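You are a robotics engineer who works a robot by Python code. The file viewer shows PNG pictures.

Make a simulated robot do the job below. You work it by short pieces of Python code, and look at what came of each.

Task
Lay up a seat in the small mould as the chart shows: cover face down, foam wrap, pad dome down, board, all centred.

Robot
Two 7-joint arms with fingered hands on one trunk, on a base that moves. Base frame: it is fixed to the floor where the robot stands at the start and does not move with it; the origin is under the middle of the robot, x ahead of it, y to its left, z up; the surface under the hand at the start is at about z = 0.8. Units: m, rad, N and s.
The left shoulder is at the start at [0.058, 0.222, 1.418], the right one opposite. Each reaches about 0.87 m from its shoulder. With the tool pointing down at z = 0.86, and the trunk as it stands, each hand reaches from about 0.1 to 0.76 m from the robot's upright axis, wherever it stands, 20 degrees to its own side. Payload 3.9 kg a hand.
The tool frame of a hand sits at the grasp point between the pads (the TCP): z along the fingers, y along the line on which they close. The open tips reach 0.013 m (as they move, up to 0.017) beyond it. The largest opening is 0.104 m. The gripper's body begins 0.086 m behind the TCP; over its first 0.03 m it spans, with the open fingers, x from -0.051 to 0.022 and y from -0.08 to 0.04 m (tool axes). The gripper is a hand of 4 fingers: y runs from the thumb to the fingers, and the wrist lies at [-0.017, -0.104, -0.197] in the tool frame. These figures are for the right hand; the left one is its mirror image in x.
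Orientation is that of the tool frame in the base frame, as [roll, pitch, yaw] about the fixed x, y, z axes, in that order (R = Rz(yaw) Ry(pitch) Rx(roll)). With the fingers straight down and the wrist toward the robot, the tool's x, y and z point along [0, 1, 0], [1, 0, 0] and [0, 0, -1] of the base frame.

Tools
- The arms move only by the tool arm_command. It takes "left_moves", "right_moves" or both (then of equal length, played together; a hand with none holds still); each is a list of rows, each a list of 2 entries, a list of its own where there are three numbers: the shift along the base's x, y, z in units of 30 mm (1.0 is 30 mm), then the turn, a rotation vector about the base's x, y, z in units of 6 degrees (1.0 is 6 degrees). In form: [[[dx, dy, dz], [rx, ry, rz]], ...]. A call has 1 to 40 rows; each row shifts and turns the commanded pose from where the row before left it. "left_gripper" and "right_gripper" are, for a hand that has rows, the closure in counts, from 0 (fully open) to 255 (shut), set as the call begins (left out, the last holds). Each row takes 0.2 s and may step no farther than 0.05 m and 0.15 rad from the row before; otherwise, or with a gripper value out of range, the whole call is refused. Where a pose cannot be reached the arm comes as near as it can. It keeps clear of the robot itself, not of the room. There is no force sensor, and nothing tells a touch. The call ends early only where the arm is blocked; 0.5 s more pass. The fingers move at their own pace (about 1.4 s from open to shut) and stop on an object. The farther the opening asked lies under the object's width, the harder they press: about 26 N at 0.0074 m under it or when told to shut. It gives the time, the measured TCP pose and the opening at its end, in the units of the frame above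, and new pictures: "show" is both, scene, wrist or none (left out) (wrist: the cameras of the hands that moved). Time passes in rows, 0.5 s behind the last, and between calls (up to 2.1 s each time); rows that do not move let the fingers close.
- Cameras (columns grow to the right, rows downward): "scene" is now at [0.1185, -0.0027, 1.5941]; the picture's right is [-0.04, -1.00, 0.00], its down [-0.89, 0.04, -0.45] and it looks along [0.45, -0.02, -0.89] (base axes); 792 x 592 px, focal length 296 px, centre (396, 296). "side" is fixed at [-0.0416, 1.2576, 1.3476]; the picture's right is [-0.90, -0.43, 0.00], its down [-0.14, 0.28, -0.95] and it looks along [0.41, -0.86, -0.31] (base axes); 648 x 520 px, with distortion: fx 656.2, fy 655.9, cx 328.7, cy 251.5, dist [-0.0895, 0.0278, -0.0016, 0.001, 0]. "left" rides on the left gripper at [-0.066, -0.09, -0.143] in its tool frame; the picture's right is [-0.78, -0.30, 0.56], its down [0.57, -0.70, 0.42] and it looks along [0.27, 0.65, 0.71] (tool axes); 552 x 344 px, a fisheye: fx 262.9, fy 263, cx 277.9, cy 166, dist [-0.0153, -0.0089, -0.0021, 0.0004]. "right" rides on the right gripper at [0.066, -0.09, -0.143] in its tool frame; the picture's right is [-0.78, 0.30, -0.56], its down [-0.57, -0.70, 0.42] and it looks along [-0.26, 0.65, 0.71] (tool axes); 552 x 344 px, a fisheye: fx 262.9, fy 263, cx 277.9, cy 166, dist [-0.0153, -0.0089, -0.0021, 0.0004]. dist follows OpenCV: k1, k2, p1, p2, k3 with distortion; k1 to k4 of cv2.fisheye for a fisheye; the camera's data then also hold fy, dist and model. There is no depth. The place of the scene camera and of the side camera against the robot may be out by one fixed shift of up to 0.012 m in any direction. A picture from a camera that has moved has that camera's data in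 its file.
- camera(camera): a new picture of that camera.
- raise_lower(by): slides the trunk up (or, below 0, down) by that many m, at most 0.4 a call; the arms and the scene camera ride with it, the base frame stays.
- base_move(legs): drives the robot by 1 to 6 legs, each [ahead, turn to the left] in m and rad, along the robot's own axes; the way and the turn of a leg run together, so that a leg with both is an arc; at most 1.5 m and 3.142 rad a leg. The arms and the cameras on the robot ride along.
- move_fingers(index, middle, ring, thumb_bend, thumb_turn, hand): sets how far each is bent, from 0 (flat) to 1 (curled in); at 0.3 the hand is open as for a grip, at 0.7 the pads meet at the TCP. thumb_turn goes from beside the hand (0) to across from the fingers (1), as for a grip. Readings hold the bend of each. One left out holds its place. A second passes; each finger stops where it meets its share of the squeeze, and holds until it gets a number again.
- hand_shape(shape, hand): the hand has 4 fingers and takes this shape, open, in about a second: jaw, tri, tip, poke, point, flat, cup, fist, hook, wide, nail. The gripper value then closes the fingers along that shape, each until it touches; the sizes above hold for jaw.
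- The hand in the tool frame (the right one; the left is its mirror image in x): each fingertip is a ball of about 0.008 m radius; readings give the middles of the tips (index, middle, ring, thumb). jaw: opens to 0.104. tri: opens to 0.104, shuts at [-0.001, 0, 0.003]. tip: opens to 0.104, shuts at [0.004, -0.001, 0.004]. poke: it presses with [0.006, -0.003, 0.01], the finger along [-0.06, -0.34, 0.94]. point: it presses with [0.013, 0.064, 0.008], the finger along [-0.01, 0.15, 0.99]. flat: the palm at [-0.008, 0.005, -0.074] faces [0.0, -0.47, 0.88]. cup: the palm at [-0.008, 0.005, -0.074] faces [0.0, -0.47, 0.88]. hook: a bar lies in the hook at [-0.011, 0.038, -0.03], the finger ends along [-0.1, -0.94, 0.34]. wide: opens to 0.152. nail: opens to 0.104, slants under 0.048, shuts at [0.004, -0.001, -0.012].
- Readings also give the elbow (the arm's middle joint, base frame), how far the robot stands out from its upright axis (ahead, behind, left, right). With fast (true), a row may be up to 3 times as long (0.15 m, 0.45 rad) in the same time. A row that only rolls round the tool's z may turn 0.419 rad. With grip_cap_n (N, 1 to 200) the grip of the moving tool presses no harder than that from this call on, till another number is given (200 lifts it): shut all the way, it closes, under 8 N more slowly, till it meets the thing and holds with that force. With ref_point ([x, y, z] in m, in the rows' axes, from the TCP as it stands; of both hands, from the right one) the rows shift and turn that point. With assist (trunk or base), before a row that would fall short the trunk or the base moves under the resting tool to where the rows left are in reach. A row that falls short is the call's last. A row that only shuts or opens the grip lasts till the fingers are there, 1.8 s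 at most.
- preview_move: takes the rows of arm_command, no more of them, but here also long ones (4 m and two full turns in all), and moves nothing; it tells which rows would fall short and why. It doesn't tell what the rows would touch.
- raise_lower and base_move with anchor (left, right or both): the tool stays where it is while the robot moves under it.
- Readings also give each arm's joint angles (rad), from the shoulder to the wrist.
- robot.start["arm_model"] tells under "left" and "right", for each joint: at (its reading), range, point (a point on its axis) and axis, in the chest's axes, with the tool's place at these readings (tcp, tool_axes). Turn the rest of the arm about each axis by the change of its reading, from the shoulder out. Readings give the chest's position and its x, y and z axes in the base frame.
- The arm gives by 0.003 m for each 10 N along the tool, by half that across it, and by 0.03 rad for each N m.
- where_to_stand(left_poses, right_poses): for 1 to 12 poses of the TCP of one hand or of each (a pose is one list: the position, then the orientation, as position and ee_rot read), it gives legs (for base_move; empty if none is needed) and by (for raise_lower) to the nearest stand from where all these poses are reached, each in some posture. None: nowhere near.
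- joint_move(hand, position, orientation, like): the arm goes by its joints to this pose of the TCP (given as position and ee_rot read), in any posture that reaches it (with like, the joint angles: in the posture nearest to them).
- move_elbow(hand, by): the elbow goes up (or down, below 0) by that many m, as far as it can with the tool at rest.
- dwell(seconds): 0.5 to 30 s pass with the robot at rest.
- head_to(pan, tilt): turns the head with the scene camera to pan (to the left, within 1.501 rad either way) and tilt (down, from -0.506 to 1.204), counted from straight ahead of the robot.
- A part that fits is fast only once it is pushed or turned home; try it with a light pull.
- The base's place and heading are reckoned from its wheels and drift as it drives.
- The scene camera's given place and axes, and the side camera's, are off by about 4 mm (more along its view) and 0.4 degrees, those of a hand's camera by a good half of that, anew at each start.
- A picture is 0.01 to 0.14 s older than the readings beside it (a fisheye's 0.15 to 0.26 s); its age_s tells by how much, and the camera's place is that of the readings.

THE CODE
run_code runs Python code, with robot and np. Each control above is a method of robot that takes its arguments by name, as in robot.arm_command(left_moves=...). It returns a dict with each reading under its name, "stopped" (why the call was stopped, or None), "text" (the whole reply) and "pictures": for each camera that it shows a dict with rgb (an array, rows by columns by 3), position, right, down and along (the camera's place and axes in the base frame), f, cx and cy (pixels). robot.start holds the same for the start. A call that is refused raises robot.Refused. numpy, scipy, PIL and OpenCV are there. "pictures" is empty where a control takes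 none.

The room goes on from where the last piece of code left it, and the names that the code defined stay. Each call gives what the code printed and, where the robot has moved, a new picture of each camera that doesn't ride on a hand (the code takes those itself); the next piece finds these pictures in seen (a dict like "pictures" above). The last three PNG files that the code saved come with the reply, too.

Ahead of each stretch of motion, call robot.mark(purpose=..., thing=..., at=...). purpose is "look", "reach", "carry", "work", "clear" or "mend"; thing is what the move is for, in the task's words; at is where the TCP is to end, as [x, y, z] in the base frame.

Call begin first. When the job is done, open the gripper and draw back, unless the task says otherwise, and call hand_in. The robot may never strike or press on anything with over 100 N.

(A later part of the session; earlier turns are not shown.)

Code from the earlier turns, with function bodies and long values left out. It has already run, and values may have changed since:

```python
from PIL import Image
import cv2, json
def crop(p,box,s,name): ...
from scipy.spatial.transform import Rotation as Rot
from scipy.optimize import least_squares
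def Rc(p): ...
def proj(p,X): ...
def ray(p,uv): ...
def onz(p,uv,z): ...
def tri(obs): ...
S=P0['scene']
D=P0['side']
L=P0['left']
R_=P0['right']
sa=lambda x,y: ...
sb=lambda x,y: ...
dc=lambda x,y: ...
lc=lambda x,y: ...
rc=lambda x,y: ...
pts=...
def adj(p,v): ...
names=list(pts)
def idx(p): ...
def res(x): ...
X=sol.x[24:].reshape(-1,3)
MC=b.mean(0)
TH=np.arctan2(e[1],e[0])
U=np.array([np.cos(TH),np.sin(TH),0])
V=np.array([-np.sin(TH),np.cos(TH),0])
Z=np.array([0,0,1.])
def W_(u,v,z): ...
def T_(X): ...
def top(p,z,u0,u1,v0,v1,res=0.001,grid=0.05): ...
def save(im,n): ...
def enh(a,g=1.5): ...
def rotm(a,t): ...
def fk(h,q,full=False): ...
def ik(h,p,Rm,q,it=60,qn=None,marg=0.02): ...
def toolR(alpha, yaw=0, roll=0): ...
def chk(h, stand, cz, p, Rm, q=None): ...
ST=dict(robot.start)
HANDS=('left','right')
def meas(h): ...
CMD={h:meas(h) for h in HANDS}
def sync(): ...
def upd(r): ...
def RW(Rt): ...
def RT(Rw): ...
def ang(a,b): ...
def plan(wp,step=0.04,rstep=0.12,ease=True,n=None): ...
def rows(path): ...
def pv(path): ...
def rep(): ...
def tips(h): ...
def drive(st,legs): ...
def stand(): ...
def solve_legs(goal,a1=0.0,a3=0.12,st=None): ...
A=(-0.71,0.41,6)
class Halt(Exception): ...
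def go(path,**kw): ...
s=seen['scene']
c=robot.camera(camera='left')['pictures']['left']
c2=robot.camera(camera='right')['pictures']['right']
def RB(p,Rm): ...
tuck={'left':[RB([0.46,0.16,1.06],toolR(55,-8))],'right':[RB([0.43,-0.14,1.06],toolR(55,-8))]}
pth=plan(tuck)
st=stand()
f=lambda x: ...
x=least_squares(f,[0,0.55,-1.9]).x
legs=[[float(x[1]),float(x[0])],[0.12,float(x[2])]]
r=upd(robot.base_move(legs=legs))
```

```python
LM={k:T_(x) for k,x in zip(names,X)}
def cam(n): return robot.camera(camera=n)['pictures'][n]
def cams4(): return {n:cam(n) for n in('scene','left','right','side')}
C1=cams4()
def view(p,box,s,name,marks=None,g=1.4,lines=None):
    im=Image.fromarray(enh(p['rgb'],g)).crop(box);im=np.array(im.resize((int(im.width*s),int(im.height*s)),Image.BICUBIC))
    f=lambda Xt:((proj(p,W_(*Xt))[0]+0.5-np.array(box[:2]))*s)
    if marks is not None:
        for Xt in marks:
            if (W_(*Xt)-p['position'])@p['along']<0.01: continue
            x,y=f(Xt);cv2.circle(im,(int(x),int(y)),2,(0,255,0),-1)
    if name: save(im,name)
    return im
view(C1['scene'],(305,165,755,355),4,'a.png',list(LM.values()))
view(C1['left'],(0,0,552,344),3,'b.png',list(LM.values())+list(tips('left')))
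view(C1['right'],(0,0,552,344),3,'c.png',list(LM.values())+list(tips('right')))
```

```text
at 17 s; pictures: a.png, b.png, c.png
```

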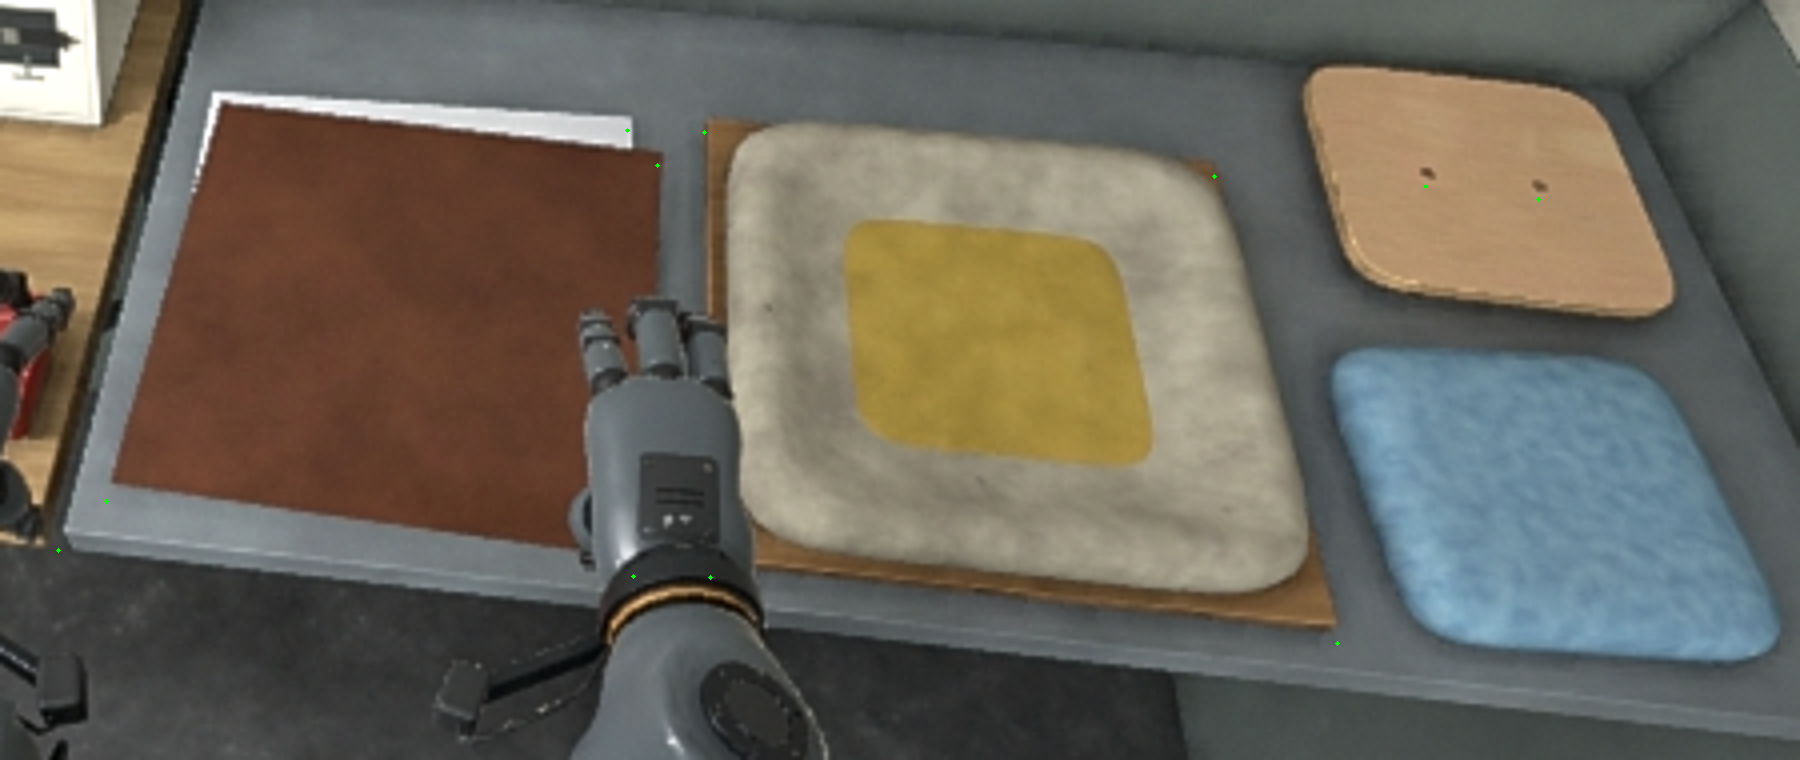

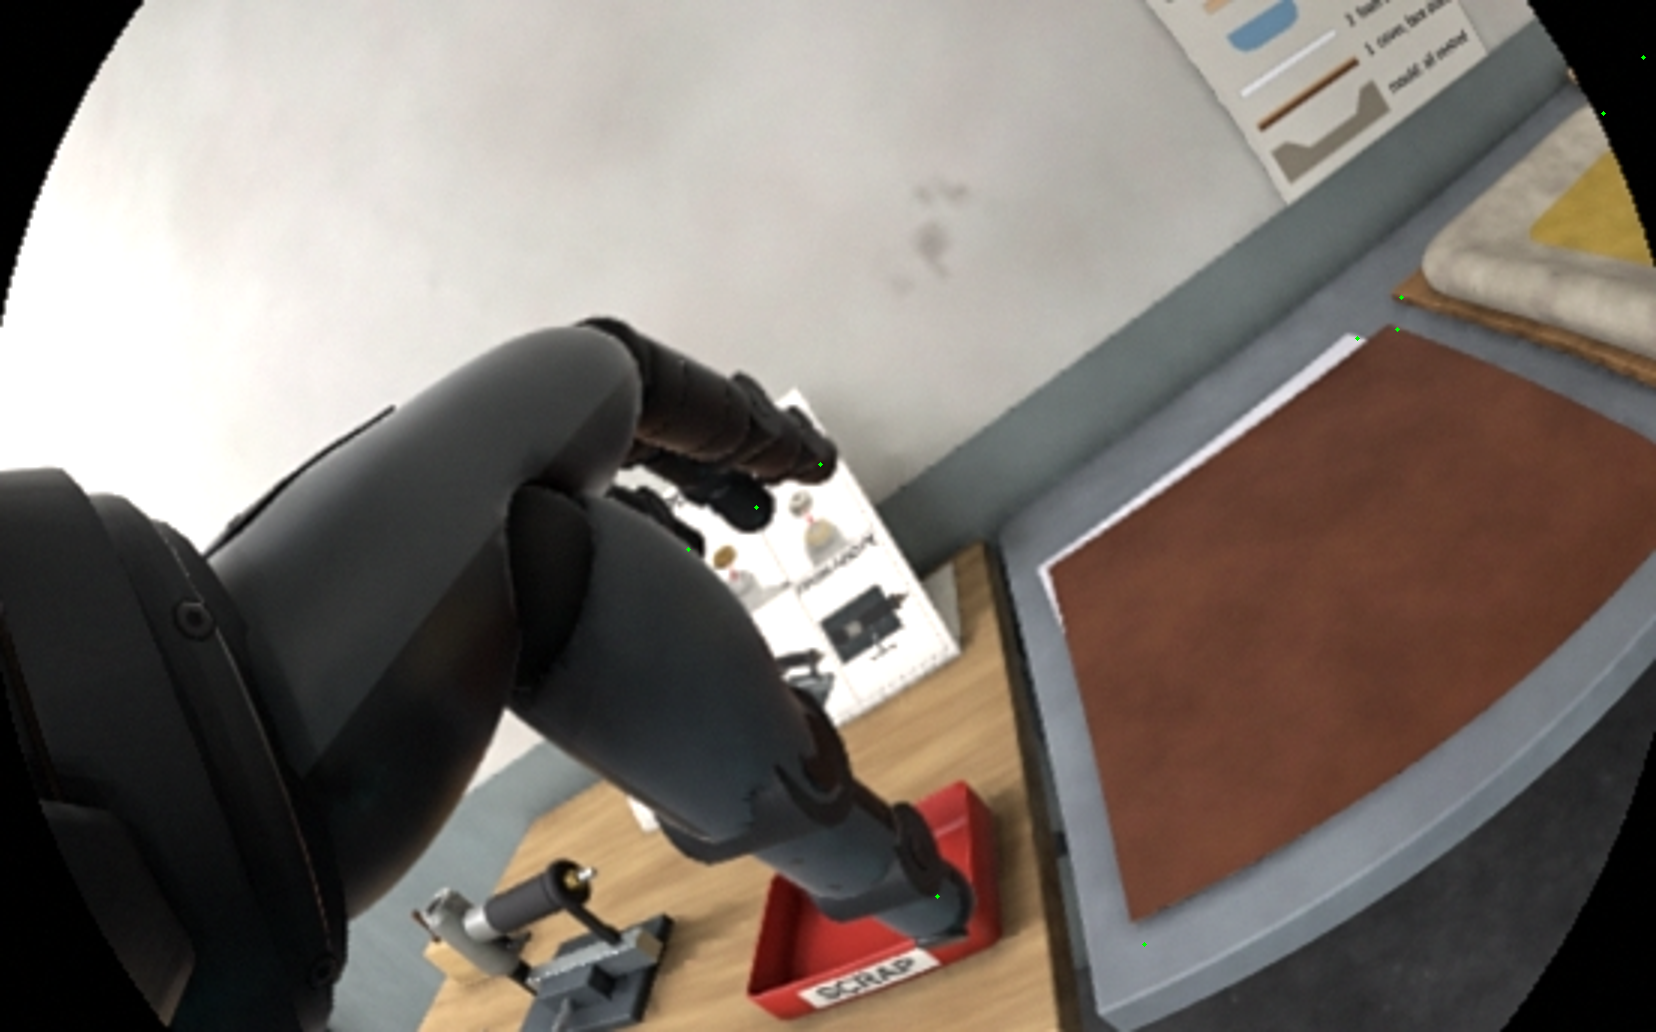

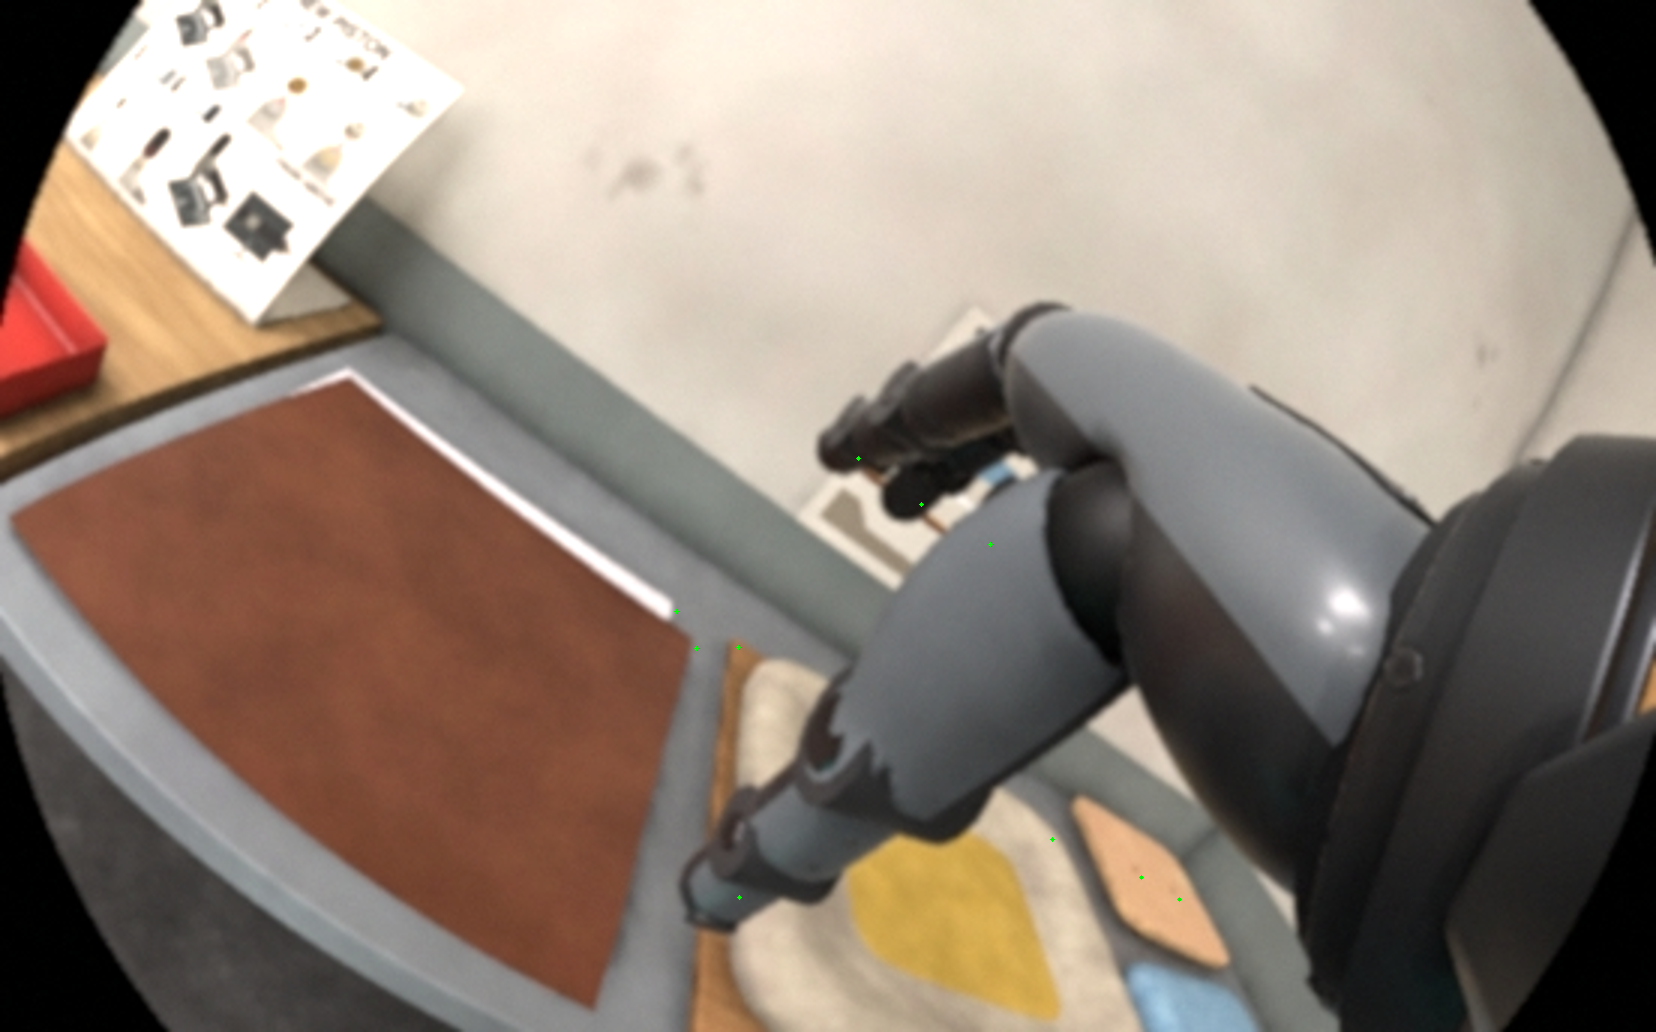

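```python
CN=['scene','side','left','right']
OBS=[]   # (camname,pic,stand,landmark,uv,sigma)
FIX=[]   # (camname,pic,Xbase,uv,sigma)
nm_of={id(S):'scene',id(D):'side',id(L):'left',id(R_):'right'}
for k,v in pts.items():
    for p,uv in v: OBS.append((nm_of[id(p)],p,0,k,uv-0.5,0.5))
def add(n,p,st,box,s,d,sig=0.5):
    for k,xy in d.items(): OBS.append((n,p,0 if n=='side' else st,k,np.array(box[:2])+np.array(xy)/s-0.5,sig))
add('scene',S,0,(120,170),5,{'cover FL':(358,209),'wrap FL':(354,194)})
add('scene',C1['scene'],1,(305,165),4,{'cover FL':(221,101),'wrap FL':(214,91),'cover FR':(663,152),'wrap FR':(632,116),'cover NL':(112,481),'table NL':(66,529),'base FL':(707,119),'base FR':(1213,161),'base NR':(1335,622),'hole1':(1428,173),'hole2':(1540,186)})
add('left',C1['left'],1,(0,0),3,{'cover FL':(1049,571),'wrap FL':(1038,567),'cover FR':(1391,324),'wrap FR':(1349,333),'cover NL':(1132,920),'table NL':(1103,1012),'base FL':(1392,293)})
add('right',C1['right'],1,(0,0),3,{'cover FL':(348,378),'wrap FL':(350,367),'cover FR':(692,637),'wrap FR':(672,601),'cover NL':(11,518),'cover NR':(595,1009),'base FL':(732,639)})
for h,ds in(('left',[(813,460),(748,505)]),('right',[(840,449),(906,494)])):
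    p,Rm=meas(h)
    for t,xy in zip(ST[h+'_fingertips'],ds): FIX.append((h,C1[h],p+Rm@np.array(t),np.array(xy)/3-0.5,2.0))
LM['cover FL']=np.array([0.19,0.654,0.81]);LM['wrap FL']=np.array([0.2,0.66,0.81])
CV={n:np.zeros(6) for n in CN}
SS=[np.array([MC[0],MC[1],TH])]*2
def fix(n,p,v=None):
    v=CV[n] if v is None else v
    q=dict(p);M=Rc(p);q['position']=p['position']+M.T@v[:3]
    M2=Rot.from_rotvec(v[3:]).as_matrix()@M
    q['right'],q['down'],q['along']=M2;return q
def Wst(s,Xt): return np.array([s[0],s[1],0])+rotm(Z,s[2])@Xt
def bundle(verbose=True):
    global SS,MC,TH,U,V
    ks=list(LM);ns=len(SS)
    def un(x): return {n:x[6*i:6*i+6] for i,n in enumerate(CN)},x[24:24+3*ns].reshape(-1,3),dict(zip(ks,x[24+3*ns:].reshape(-1,3)))
    def res(x):
        cv,ss,lm=un(x);r=[];cache={}
        def F(n,p):
            if id(p) not in cache: cache[id(p)]=fix(n,p,cv[n])
            return cache[id(p)]
        for n,p,st,k,uv,sg in OBS: r+=list((proj(F(n,p),Wst(ss[st],lm[k]))[0]-uv)/sg)
        for n,p,Xb,uv,sg in FIX: r+=list((proj(F(n,p),Xb)[0]-uv)/sg)
        for n in CN:
            big=n in('scene','side');r+=list(cv[n][:3]/(0.007 if big else 0.003))+list(cv[n][3:]/(0.007 if big else 0.005))
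        b=[lm['base '+s] for s in('NL','FL','FR','NR')]
        for i,m in((1,(-1,1)),(2,(-1,-1)),(3,(1,-1))): r+=list((b[i]-b[0]*np.r_[m,1])/0.0002)
        r+=[(lm['hole1'][2]-lm['hole2'][2])/0.0005]
        return np.array(r)
    x0=np.r_[np.concatenate([CV[n] for n in CN]),np.ravel(SS),np.ravel([LM[k] for k in ks])]
    so=least_squares(res,x0,loss='soft_l1',f_scale=2)
    cv,ss,lm=un(so.x);CV.update(cv);SS=list(ss);LM.update(lm)
    MC=np.r_[SS[-1][:2],0.81];TH=SS[-1][2];U=np.array([np.cos(TH),np.sin(TH),0]);V=np.array([-np.sin(TH),np.cos(TH),0])
    if verbose:
        for n in CN:print(n,CV[n])
        print(SS)
        for k in ks:print(k,LM[k])
        e=np.abs(so.fun[:2*len(OBS)]).reshape(-1,2).max(1)
        print('rms',np.sqrt((so.fun**2).mean()),[(OBS[i][0],OBS[i][2],OBS[i][3],round(e[i],1)) for i in np.argsort(-e)[:5]])
bundle();print(stand());rep()
```

```text
scene [-0.0012 -0.0008 -0.0006  0.0009  0.0013 -0.0023]
side [-0.0058  0.0019  0.0004  0.0083  0.0038  0.0009]
left [ 0.0025  0.0008  0.002   0.0025 -0.0004 -0.0001]
right [ 0.0035  0.0014 -0.001   0.0029 -0.0036 -0.0026]
[array([ 0.56  ,  0.0734, -0.186 ]), array([ 0.5743,  0.0704, -0.1899])]
cover FR [0.1765 0.2592 0.8078]
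cover NR [-0.2198  0.2729  0.8023]
cover NL [-0.2055  0.6697  0.8066]
wrap FR [0.215  0.2866 0.8081]
base NL [-0.2177  0.2193  0.8107]
base FL [0.2176 0.2193 0.8107]
base NR [-0.2177 -0.2193  0.8107]
base FR [ 0.2177 -0.2193  0.8107]
hole1 [ 0.2118 -0.3846  0.8258]
hole2 [ 0.2083 -0.4751  0.8258]
table NL [-0.2469  0.6974  0.8003]
cover FL [0.1934 0.6576 0.8046]
wrap FL [0.2034 0.6647 0.8086]
rms 0.47943819951707245 [('left', 0, 'wrap FR', np.float64(1.2)), ('left', 0, 'cover FR', np.float64(1.2)), ('left', 1, 'table NL', np.float64(1.1)), ('left', 1, 'cover FR', np.float64(1.1)), ('left', 1, 'cover NL', np.float64(1.0))]
[-0.7308  0.4083  9.1597]
left T [-0.3011  0.6437  1.06  ] err mm [0. 0. 0.] rot [0. 0. 0.] w 0.1035 q [-0.59  0.18 -0.43  2.18 -0.46 -0.35  0.45] elb [-0.84  0.65  1.17]
right T [-0.2825  0.3406  1.0601] err mm [0. 0. 0.] rot [0. 0. 0.] w 0.1038 q [-0.7   0.05 -0.54  2.09 -1.34 -0.46  1.2 ] elb [-0.8   0.19  1.18]
t 16.5 chest [-0.0632, 0.6094, 1.416] base [-0.0663, 0.6093, -0.03]
at 17 s; pictures: none, as the robot has not moved
```

```python
def PT(u,v,z,al,yaw=0,roll=0,ref=(0,0,0)):
    Rt=toolR(al,yaw,roll);return (W_(*(np.array([u,v,z])-Rt@np.array(ref))),RW(Rt))
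FT=(0,0.0595,0.0035)
vL,vR=0.605,0.337;uL,uR=-0.176,-0.185
robot.mark(purpose='reach',thing='cover',at=PT(uL,vL,0.815,55,-2,ref=FT)[0].tolist())
r=upd(robot.raise_lower(by=-0.14));sync();rep()
wp={'left':[PT(uL-0.02,vL+0.005,0.87,55,-2,ref=FT),PT(uL,vL,0.828,55,-2,ref=FT)],
    'right':[PT(uR-0.02,vR,0.87,55,-2,ref=FT),PT(uR,vR,0.824,55,-2,ref=FT)]}
pth=plan(wp,step=0.03);r=pv(pth)
assert 'every row is in reach' in r
go(pth)
print(tips('left'),tips('right'))
def wrist2(name='a.png',s=2.5,marks=None,box=(0,0,552,344)):
    C={h:fix(h,cam(h)) for h in HANDS}
    save(np.vstack([view(C[h],box,s,None,marks) for h in HANDS]),name);return C
edge=[(-0.25,v,0.8) for v in np.arange(0.25,0.7,0.02)]
C2=wrist2(marks=edge+list(LM.values()))
```

```text
left T [-0.3007  0.6445  0.9201] err mm [0. 0. 0.] rot [0. 0. 0.] w 0.1035 q [-0.59  0.18 -0.42  2.17 -0.46 -0.35  0.45] elb [-0.84  0.64  1.02]
right T [-0.283   0.3418  0.9206] err mm [0. 0. 0.] rot [0. 0. 0.] w 0.1038 q [-0.7   0.05 -0.54  2.08 -1.35 -0.46  1.21] elb [-0.8   0.19  1.04]
t 18.8 chest [-0.0641, 0.6093, 1.2777] base [-0.0663, 0.6093, -0.03]
7 rows: every row is in reach
left fingertips at the last pose, as now bent (base frame): [[0.511, 0.686, 0.828], [0.518, 0.708, 0.827], [0.521, 0.732, 0.831], [0.418, 0.72, 0.761]]
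right fingertips at the last pose, as now bent (base frame): [[0.458, 0.448, 0.824], [0.454, 0.425, 0.824], [0.447, 0.402, 0.827], [0.36, 0.458, 0.757]]
left T [-0.2285  0.6059  0.7957] err mm [-1.7 -0.8 -1. ] rot [-0.    -0.001  0.001] w 0.1035 q [-0.34 -0.09 -0.3   1.59 -0.52 -0.05  0.35] elb [-0.75  0.59  1.  ]
right T [-0.235   0.3382  0.7915] err mm [ 0.7 -0.6 -1.2] rot [-0.002 -0.003  0.004] w 0.1038 q [-0.36  0.23 -0.52  1.58 -1.59 -0.61  1.85] elb [-0.7   0.14  1.  ]
t 20.7 chest [-0.063, 0.6087, 1.276] base [-0.0663, 0.6093, -0.03]
[[-0.1797  0.5924  0.8263]
 [-0.1764  0.6155  0.8271]
 [-0.1779  0.6392  0.8298]
 [-0.2769  0.6074  0.7608]] [[-0.1849  0.3491  0.8227]
 [-0.1841  0.3258  0.8232]
 [-0.187   0.302   0.8268]
 [-0.2828  0.3397  0.7549]]
at 21 s; pictures: scene, side, a.png
```

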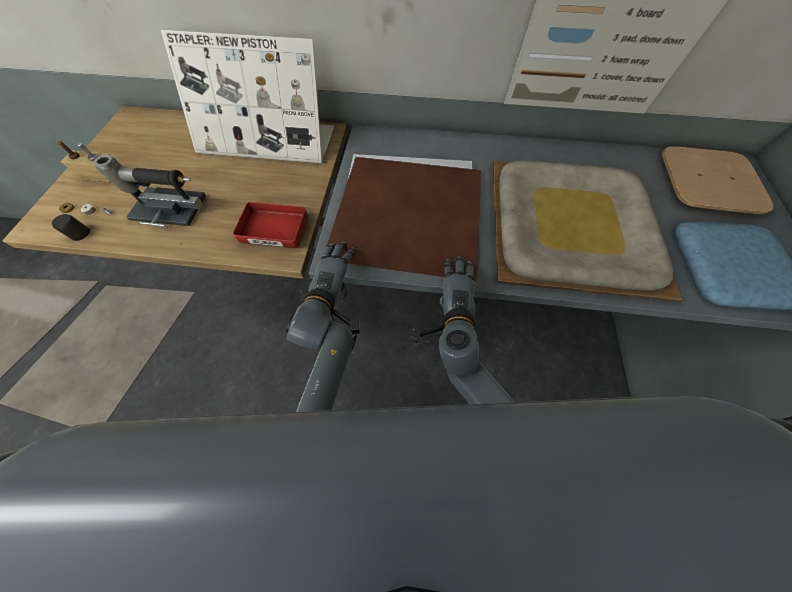

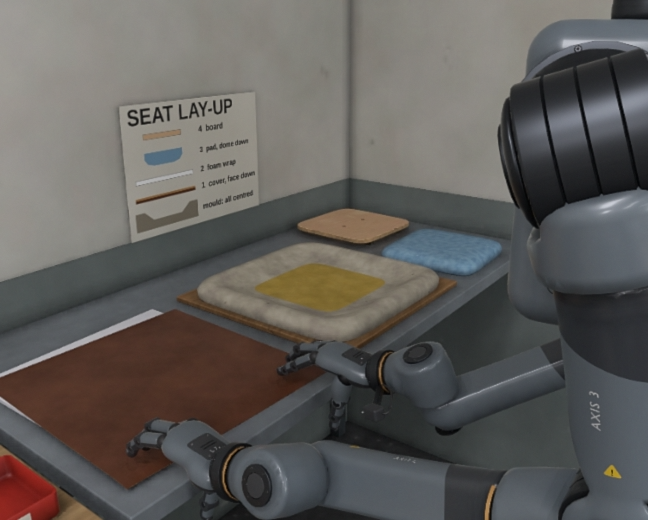

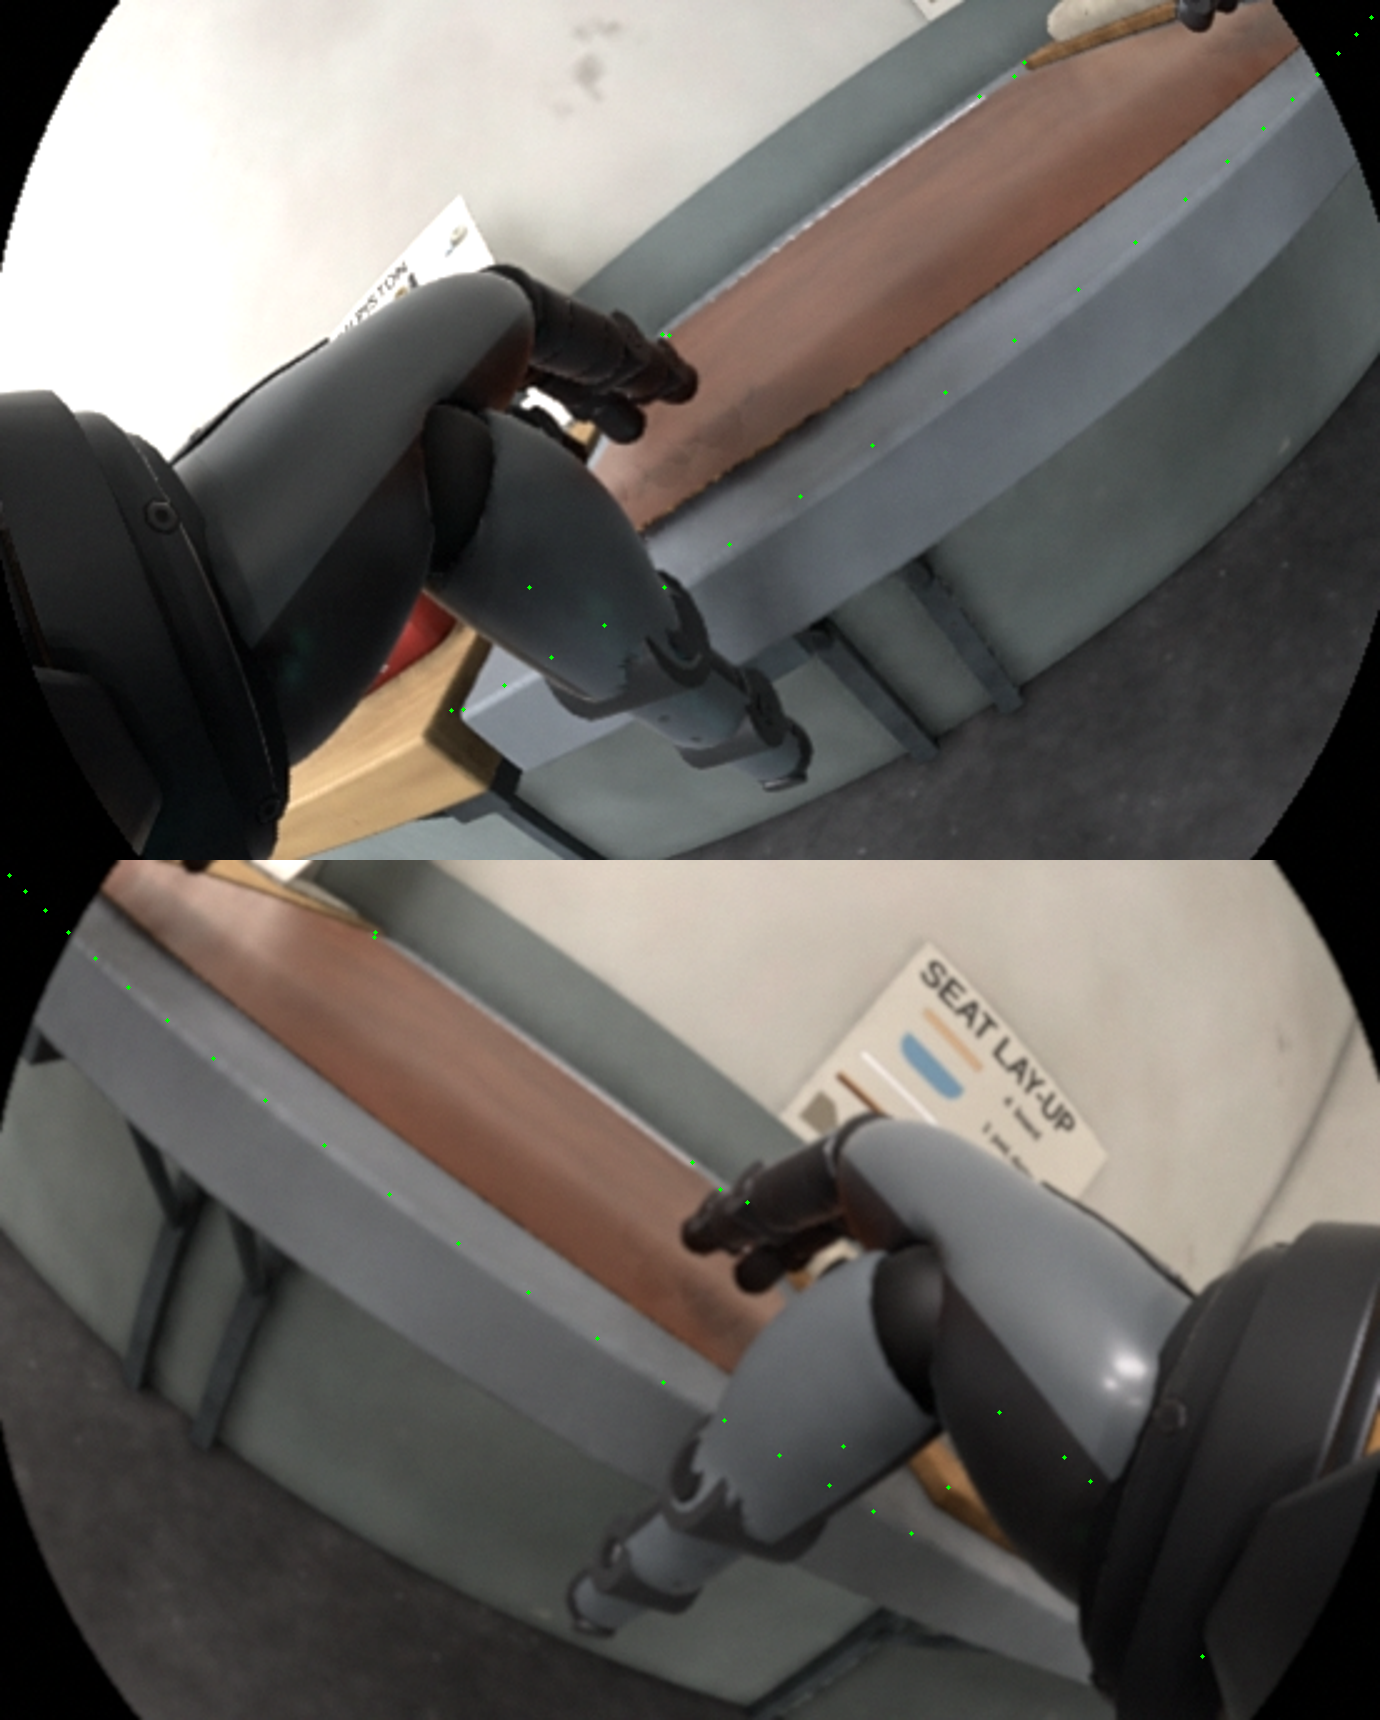

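```python
sync()
robot.mark(purpose='work',thing='cover',at=PT(uL,vL,0.812,55,-2,ref=FT)[0].tolist())
t0={h:np.array(ST[h+'_fingertips']) for h in HANDS}
wp={'left':[PT(uL,vL,0.8125,55,-2,ref=FT)],'right':[PT(uR,vR,0.809,55,-2,ref=FT)]}
go(plan(wp,n=3))
for h in HANDS: print(h,ST[h+'_bend'],((np.array(ST[h+'_fingertips'])-t0[h])*1000).round(1).tolist(),tips(h))
C2=wrist2(box=(150,50,450,300),s=3.5)
```

```text
left T [-0.227   0.6075  0.7817] err mm [-0.3  0.8  0.5] rot [ 0.001 -0.005  0.003] w 0.1036 q [-0.32 -0.12 -0.27  1.53 -0.51 -0.    0.33] elb [-0.75  0.59  0.99]
right T [-0.235   0.3386  0.7791] err mm [ 0.7 -0.2  1.4] rot [-0.002 -0.005 -0.005] w 0.1039 q [-0.34  0.23 -0.54  1.52 -1.62 -0.63  1.91] elb [-0.69  0.14  1.  ]
t 22.1 chest [-0.0633, 0.6086, 1.276] base [-0.0663, 0.6093, -0.03]
left [0.3, 0.3, 0.3, 0.3, 0.98] [[0.0, 0.0, 0.0], [0.0, 0.0, 0.0], [0.0, 0.0, 0.0], [0.0, 0.0, 0.0]] [[-0.1783  0.594   0.8125]
 [-0.1751  0.6171  0.8133]
 [-0.1767  0.6409  0.8161]
 [-0.2754  0.6089  0.7467]]
right [0.3, 0.3, 0.3, 0.3, 0.98] [[0.0, 0.0, 0.0], [0.0, 0.0, 0.0], [0.0, 0.0, 0.0], [0.0, 0.0, 0.0]] [[-0.1849  0.3491  0.8104]
 [-0.1842  0.3257  0.8109]
 [-0.1873  0.302   0.8145]
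 [-0.2827  0.3405  0.7424]]
at 22 s; pictures: scene, side, a.png
```

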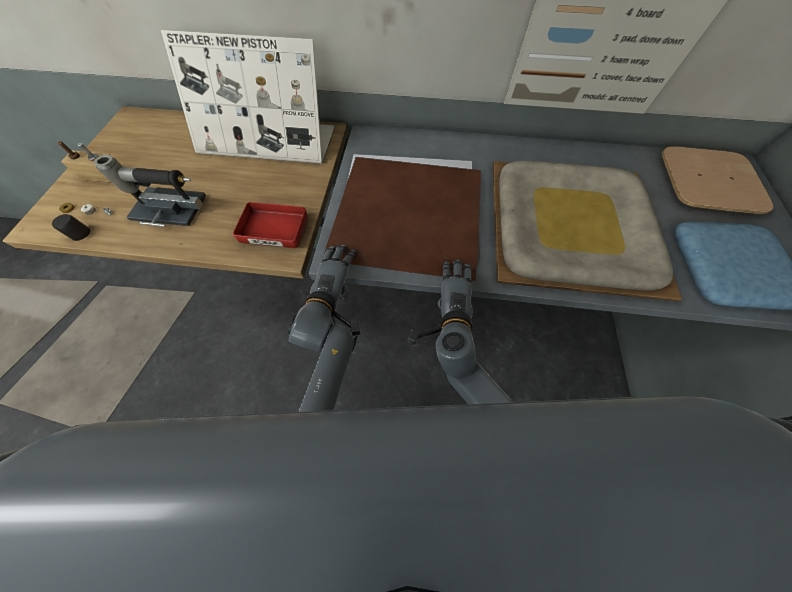

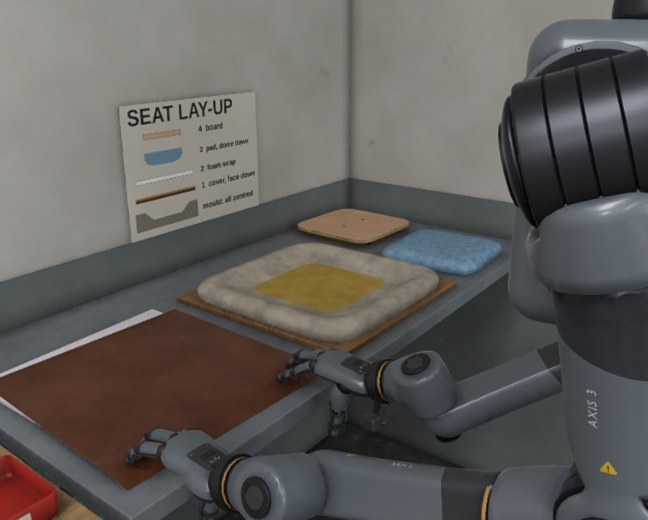

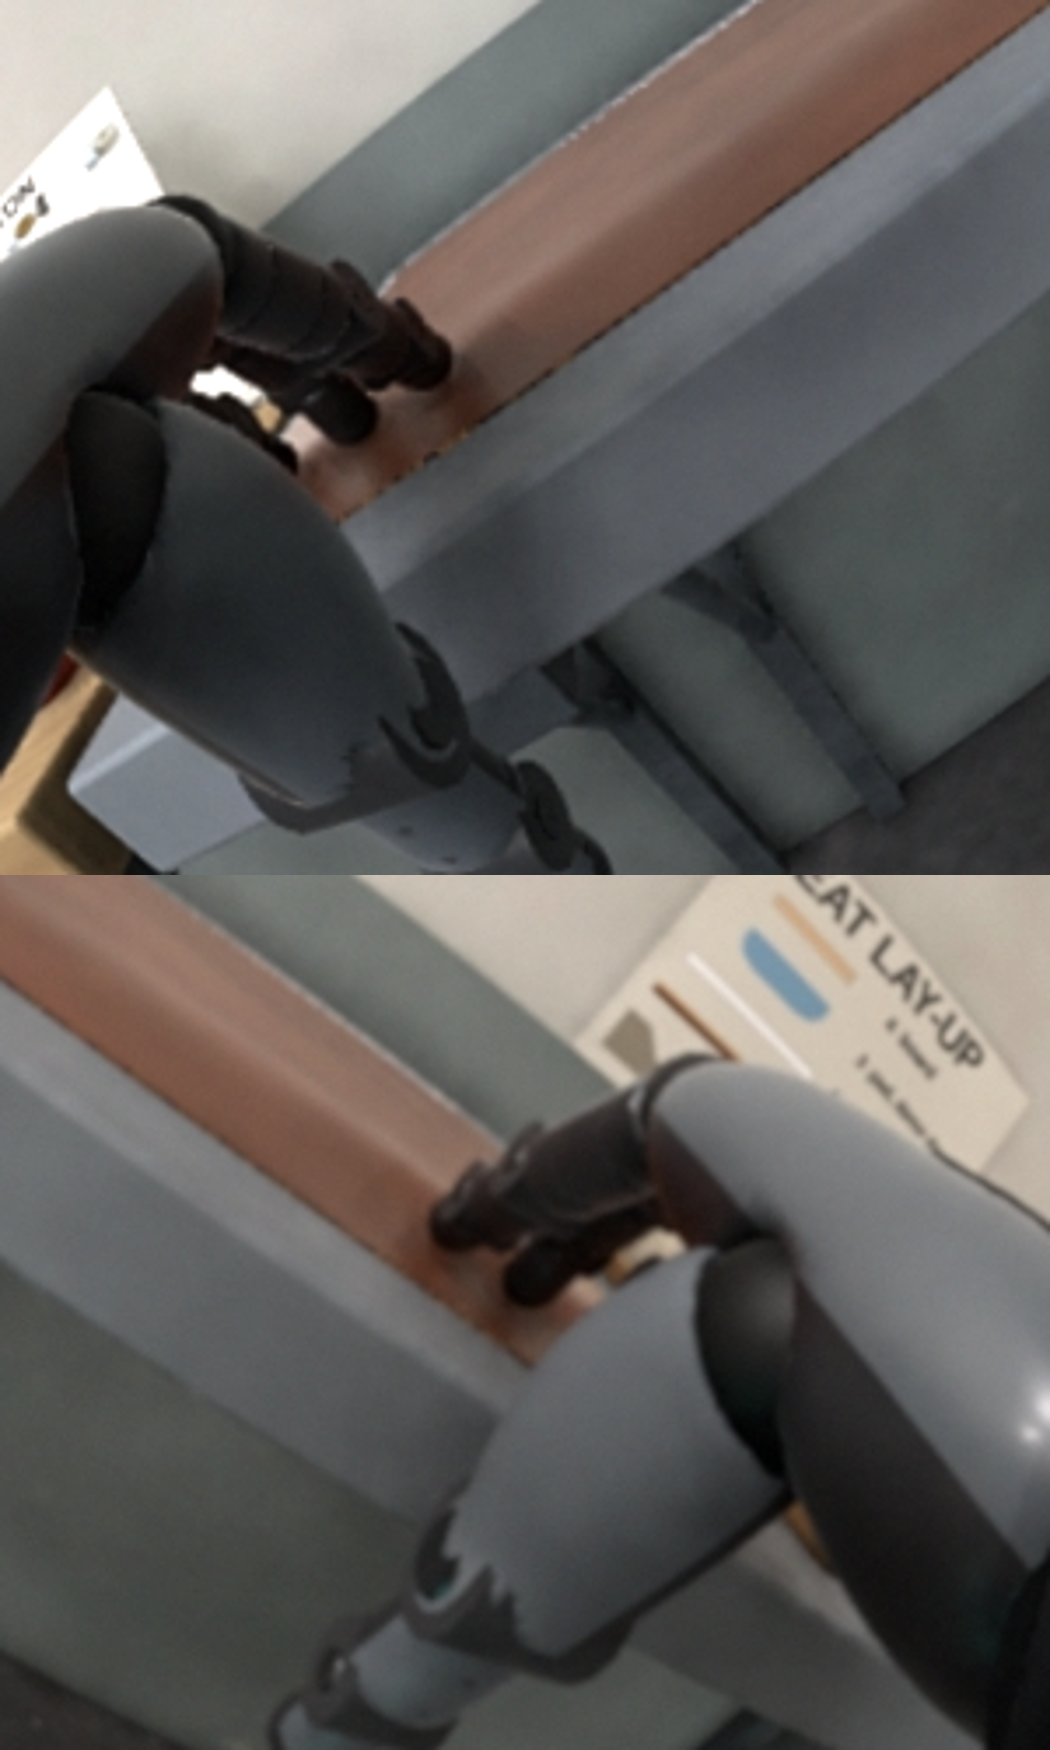

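```python
robot.mark(purpose='work',thing='cover',at=PT(uL-0.03,vL,0.811,47,-2,ref=FT)[0].tolist())
wp={'left':[PT(uL-0.003,vL,0.8105,55,-2,ref=FT),PT(uL-0.033,vL,0.8105,47,-2,ref=FT)],
    'right':[PT(uR-0.003,vR,0.8075,55,-2,ref=FT),PT(uR-0.030,vR,0.8075,47,-2,ref=FT)]}
pth=plan(wp,step=0.008,rstep=0.05);r=pv(pth)
go(pth)
for h in HANDS: print(h,ST[h+'_bend'],((np.array(ST[h+'_fingertips'])-t0[h])*1000).round(1).tolist(),tips(h))
C2=wrist2(box=(150,50,450,300),s=3.5)
sc=fix('scene',cam('scene'));save(top(sc,0.805,-0.35,0.3,0.15,0.8,0.0008),'b.png')
```

```text
5 rows: every row is in reach
left fingertips at the last pose, as now bent (base frame): [[0.481, 0.692, 0.811], [0.487, 0.714, 0.811], [0.49, 0.738, 0.814], [0.397, 0.724, 0.731]]
right fingertips at the last pose, as now bent (base frame): [[0.429, 0.454, 0.808], [0.425, 0.431, 0.808], [0.417, 0.408, 0.811], [0.34, 0.462, 0.729]]
left T [-0.2535  0.605   0.7726] err mm [ 1.3 -1.6  0.1] rot [-0.003  0.001 -0.003] w 0.1034 q [-0.4  -0.05 -0.34  1.58  0.06  0.16 -0.2 ] elb [-0.77  0.6   1.  ]
right T [-0.2609  0.3386  0.7697] err mm [-0.   0.   0.2] rot [ 0.004 -0.001 -0.006] w 0.104 q [-0.33  0.32 -0.63  1.44 -1.83 -0.8   2.21] elb [-0.69  0.12  1.  ]
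t 24.4 chest [-0.0631, 0.6087, 1.2756] base [-0.0663, 0.6093, -0.03]
left [0.3, 0.31, 0.3, 0.3, 0.98] [[0.0, 0.0, 0.0], [-0.5, -0.3, 0.8], [0.0, 0.0, 0.0], [0.0, 0.0, 0.0]] [[-0.2095  0.5915  0.8097]
 [-0.2059  0.6141  0.81  ]
 [-0.208   0.6384  0.8131]
 [-0.2967  0.6063  0.7314]]
right [0.3, 0.3, 0.3, 0.3, 0.98] [[0.0, 0.0, 0.0], [0.0, 0.0, 0.0], [0.0, 0.0, 0.0], [0.0, 0.0, 0.0]] [[-0.2154  0.349   0.8076]
 [-0.2149  0.3257  0.8081]
 [-0.2185  0.302   0.8112]
 [-0.3031  0.3406  0.7269]]
at 24 s; pictures: scene, side, a.png, b.png
```

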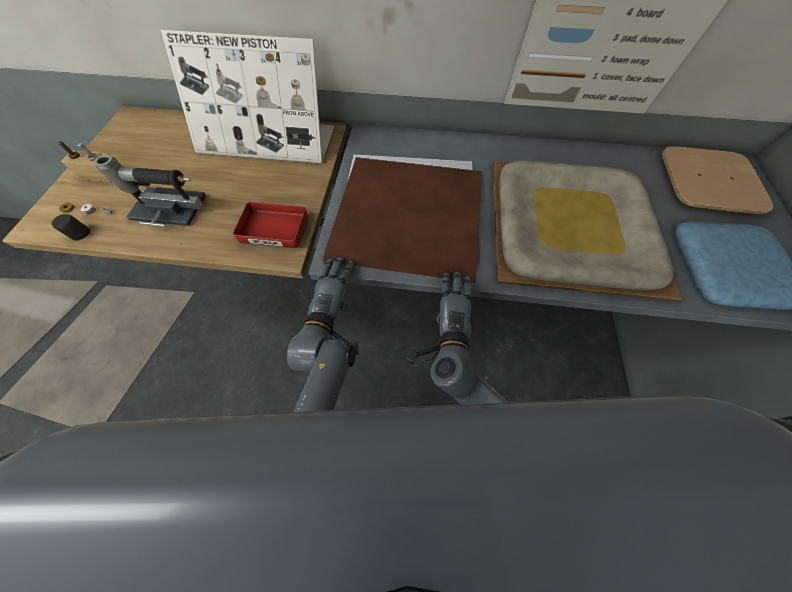

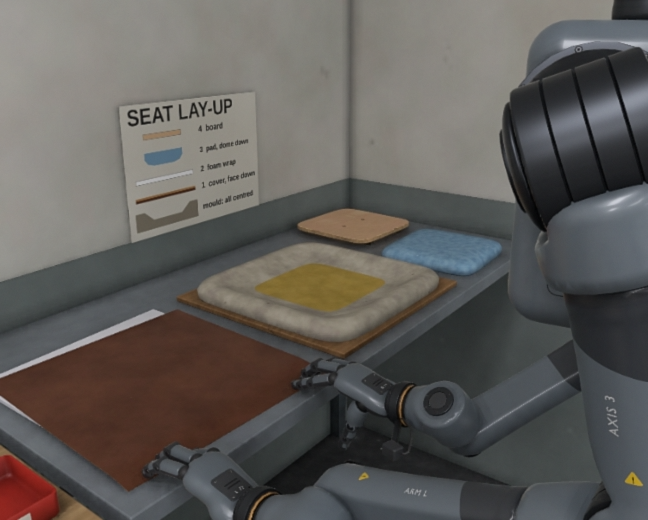

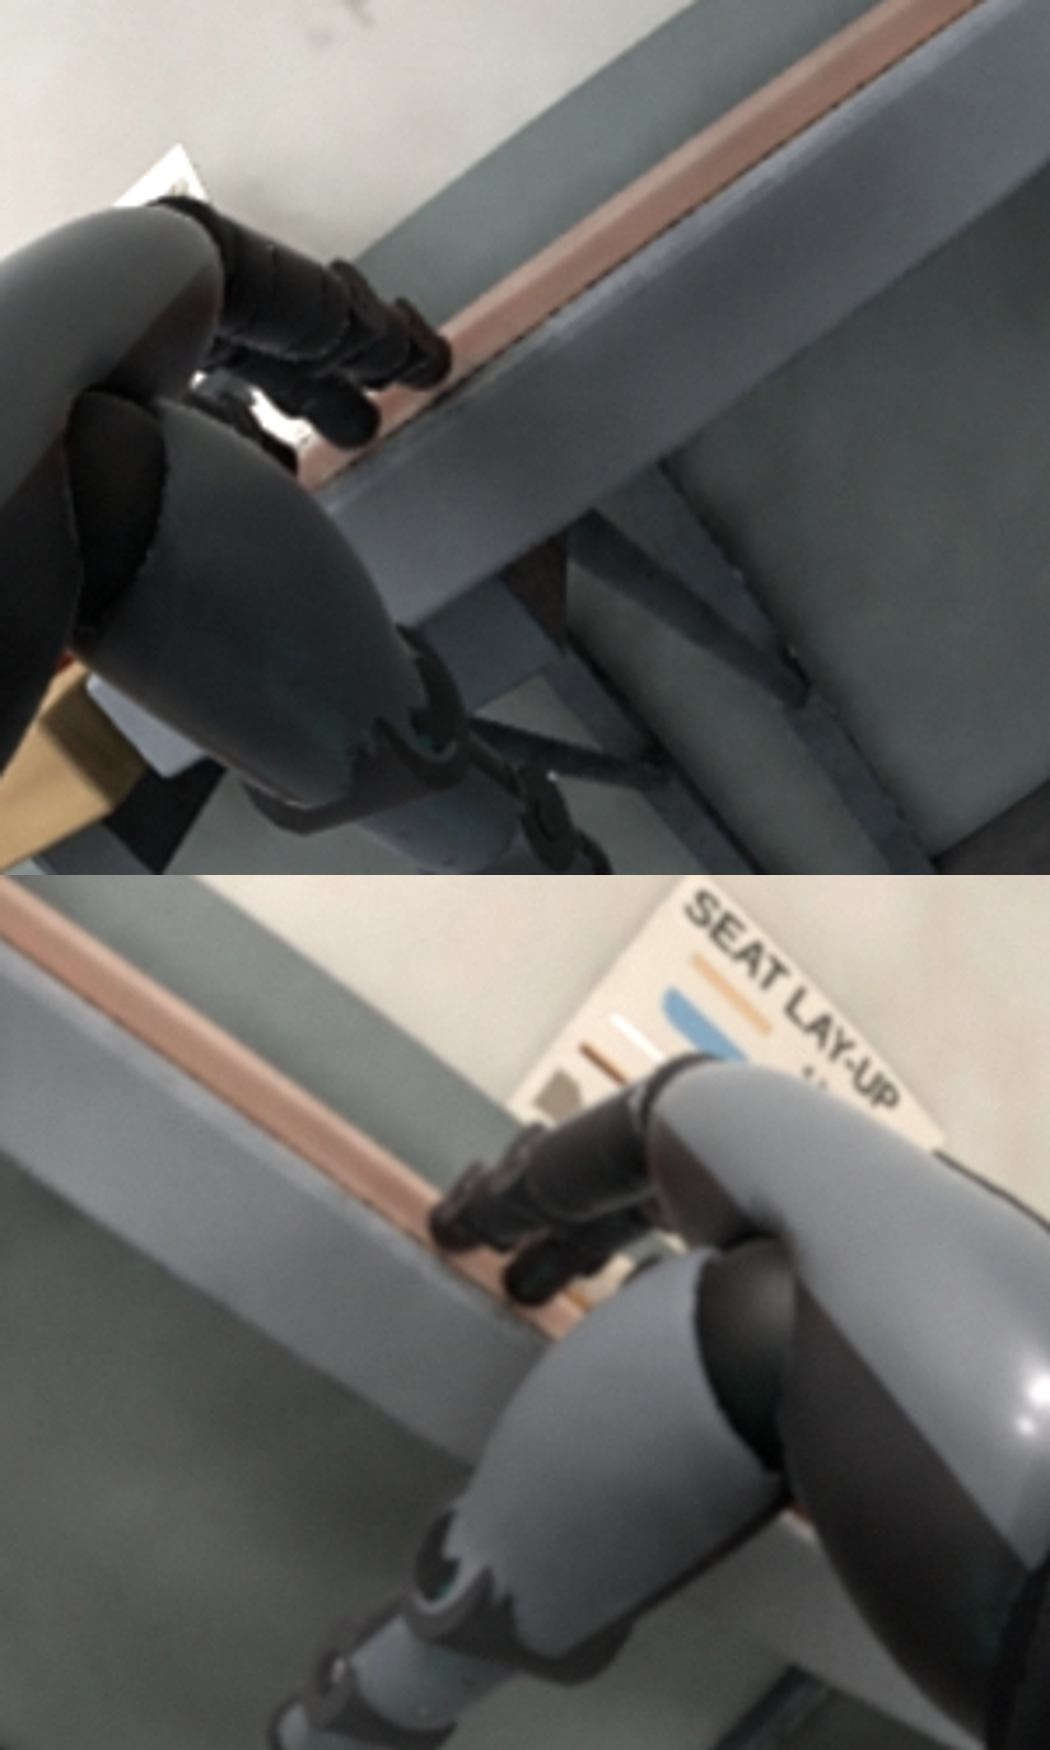

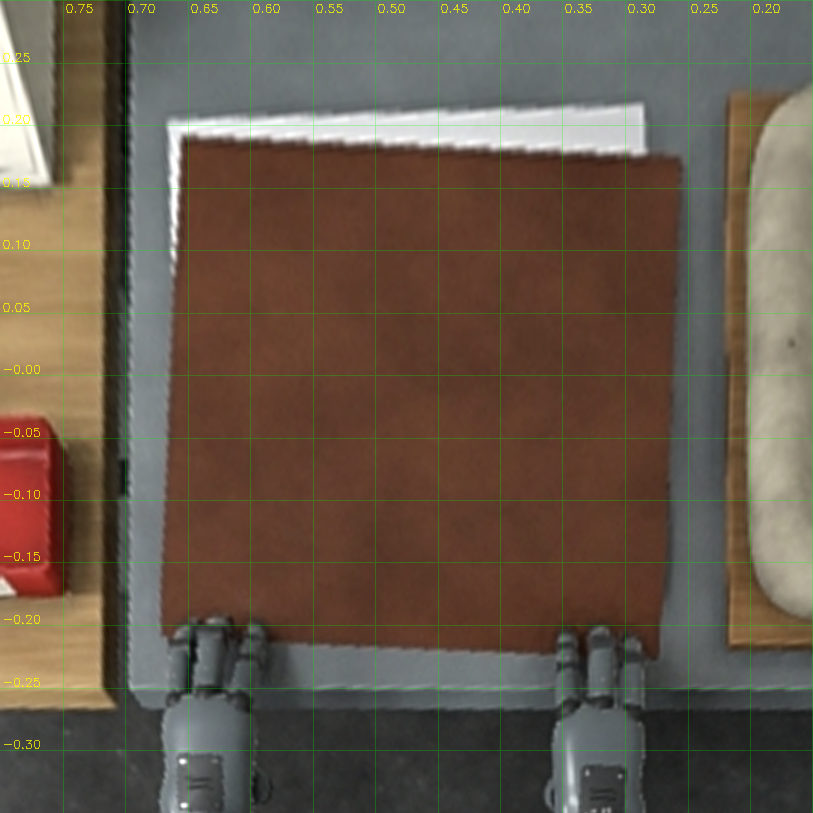

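```python
print(T_(C2['left']['position']),T_(C2['right']['position']))
def ball(c,p,r=0.008):
    d=W_(*c)-p['position'];d/=np.linalg.norm(d);a=np.cross(d,Z);a/=np.linalg.norm(a);b=np.cross(d,a)
    return [T_(W_(*c)+r*(np.cos(t)*a+np.sin(t)*b)) for t in np.arange(0,6.28,0.5)]
edge=[(-0.25,v,0.8) for v in np.arange(0.25,0.7,0.01)]+[(-0.25,v,0.77) for v in np.arange(0.25,0.7,0.01)]
ims=[]
for h,box in(('left',(215,110,345,210)),('right',(215,110,345,210))):
    ims.append(view(C2[h],box,8,None,edge+ball(tips(h)[0],C2[h])+ball(tips(h)[1],C2[h]),g=2.0))
save(np.vstack(ims),'a.png')
sd=fix('side',cam('side'))
```

```text
[-0.4175  0.5454  0.8135] [-0.4237  0.4083  0.8162]
at 24 s; pictures: a.png
```

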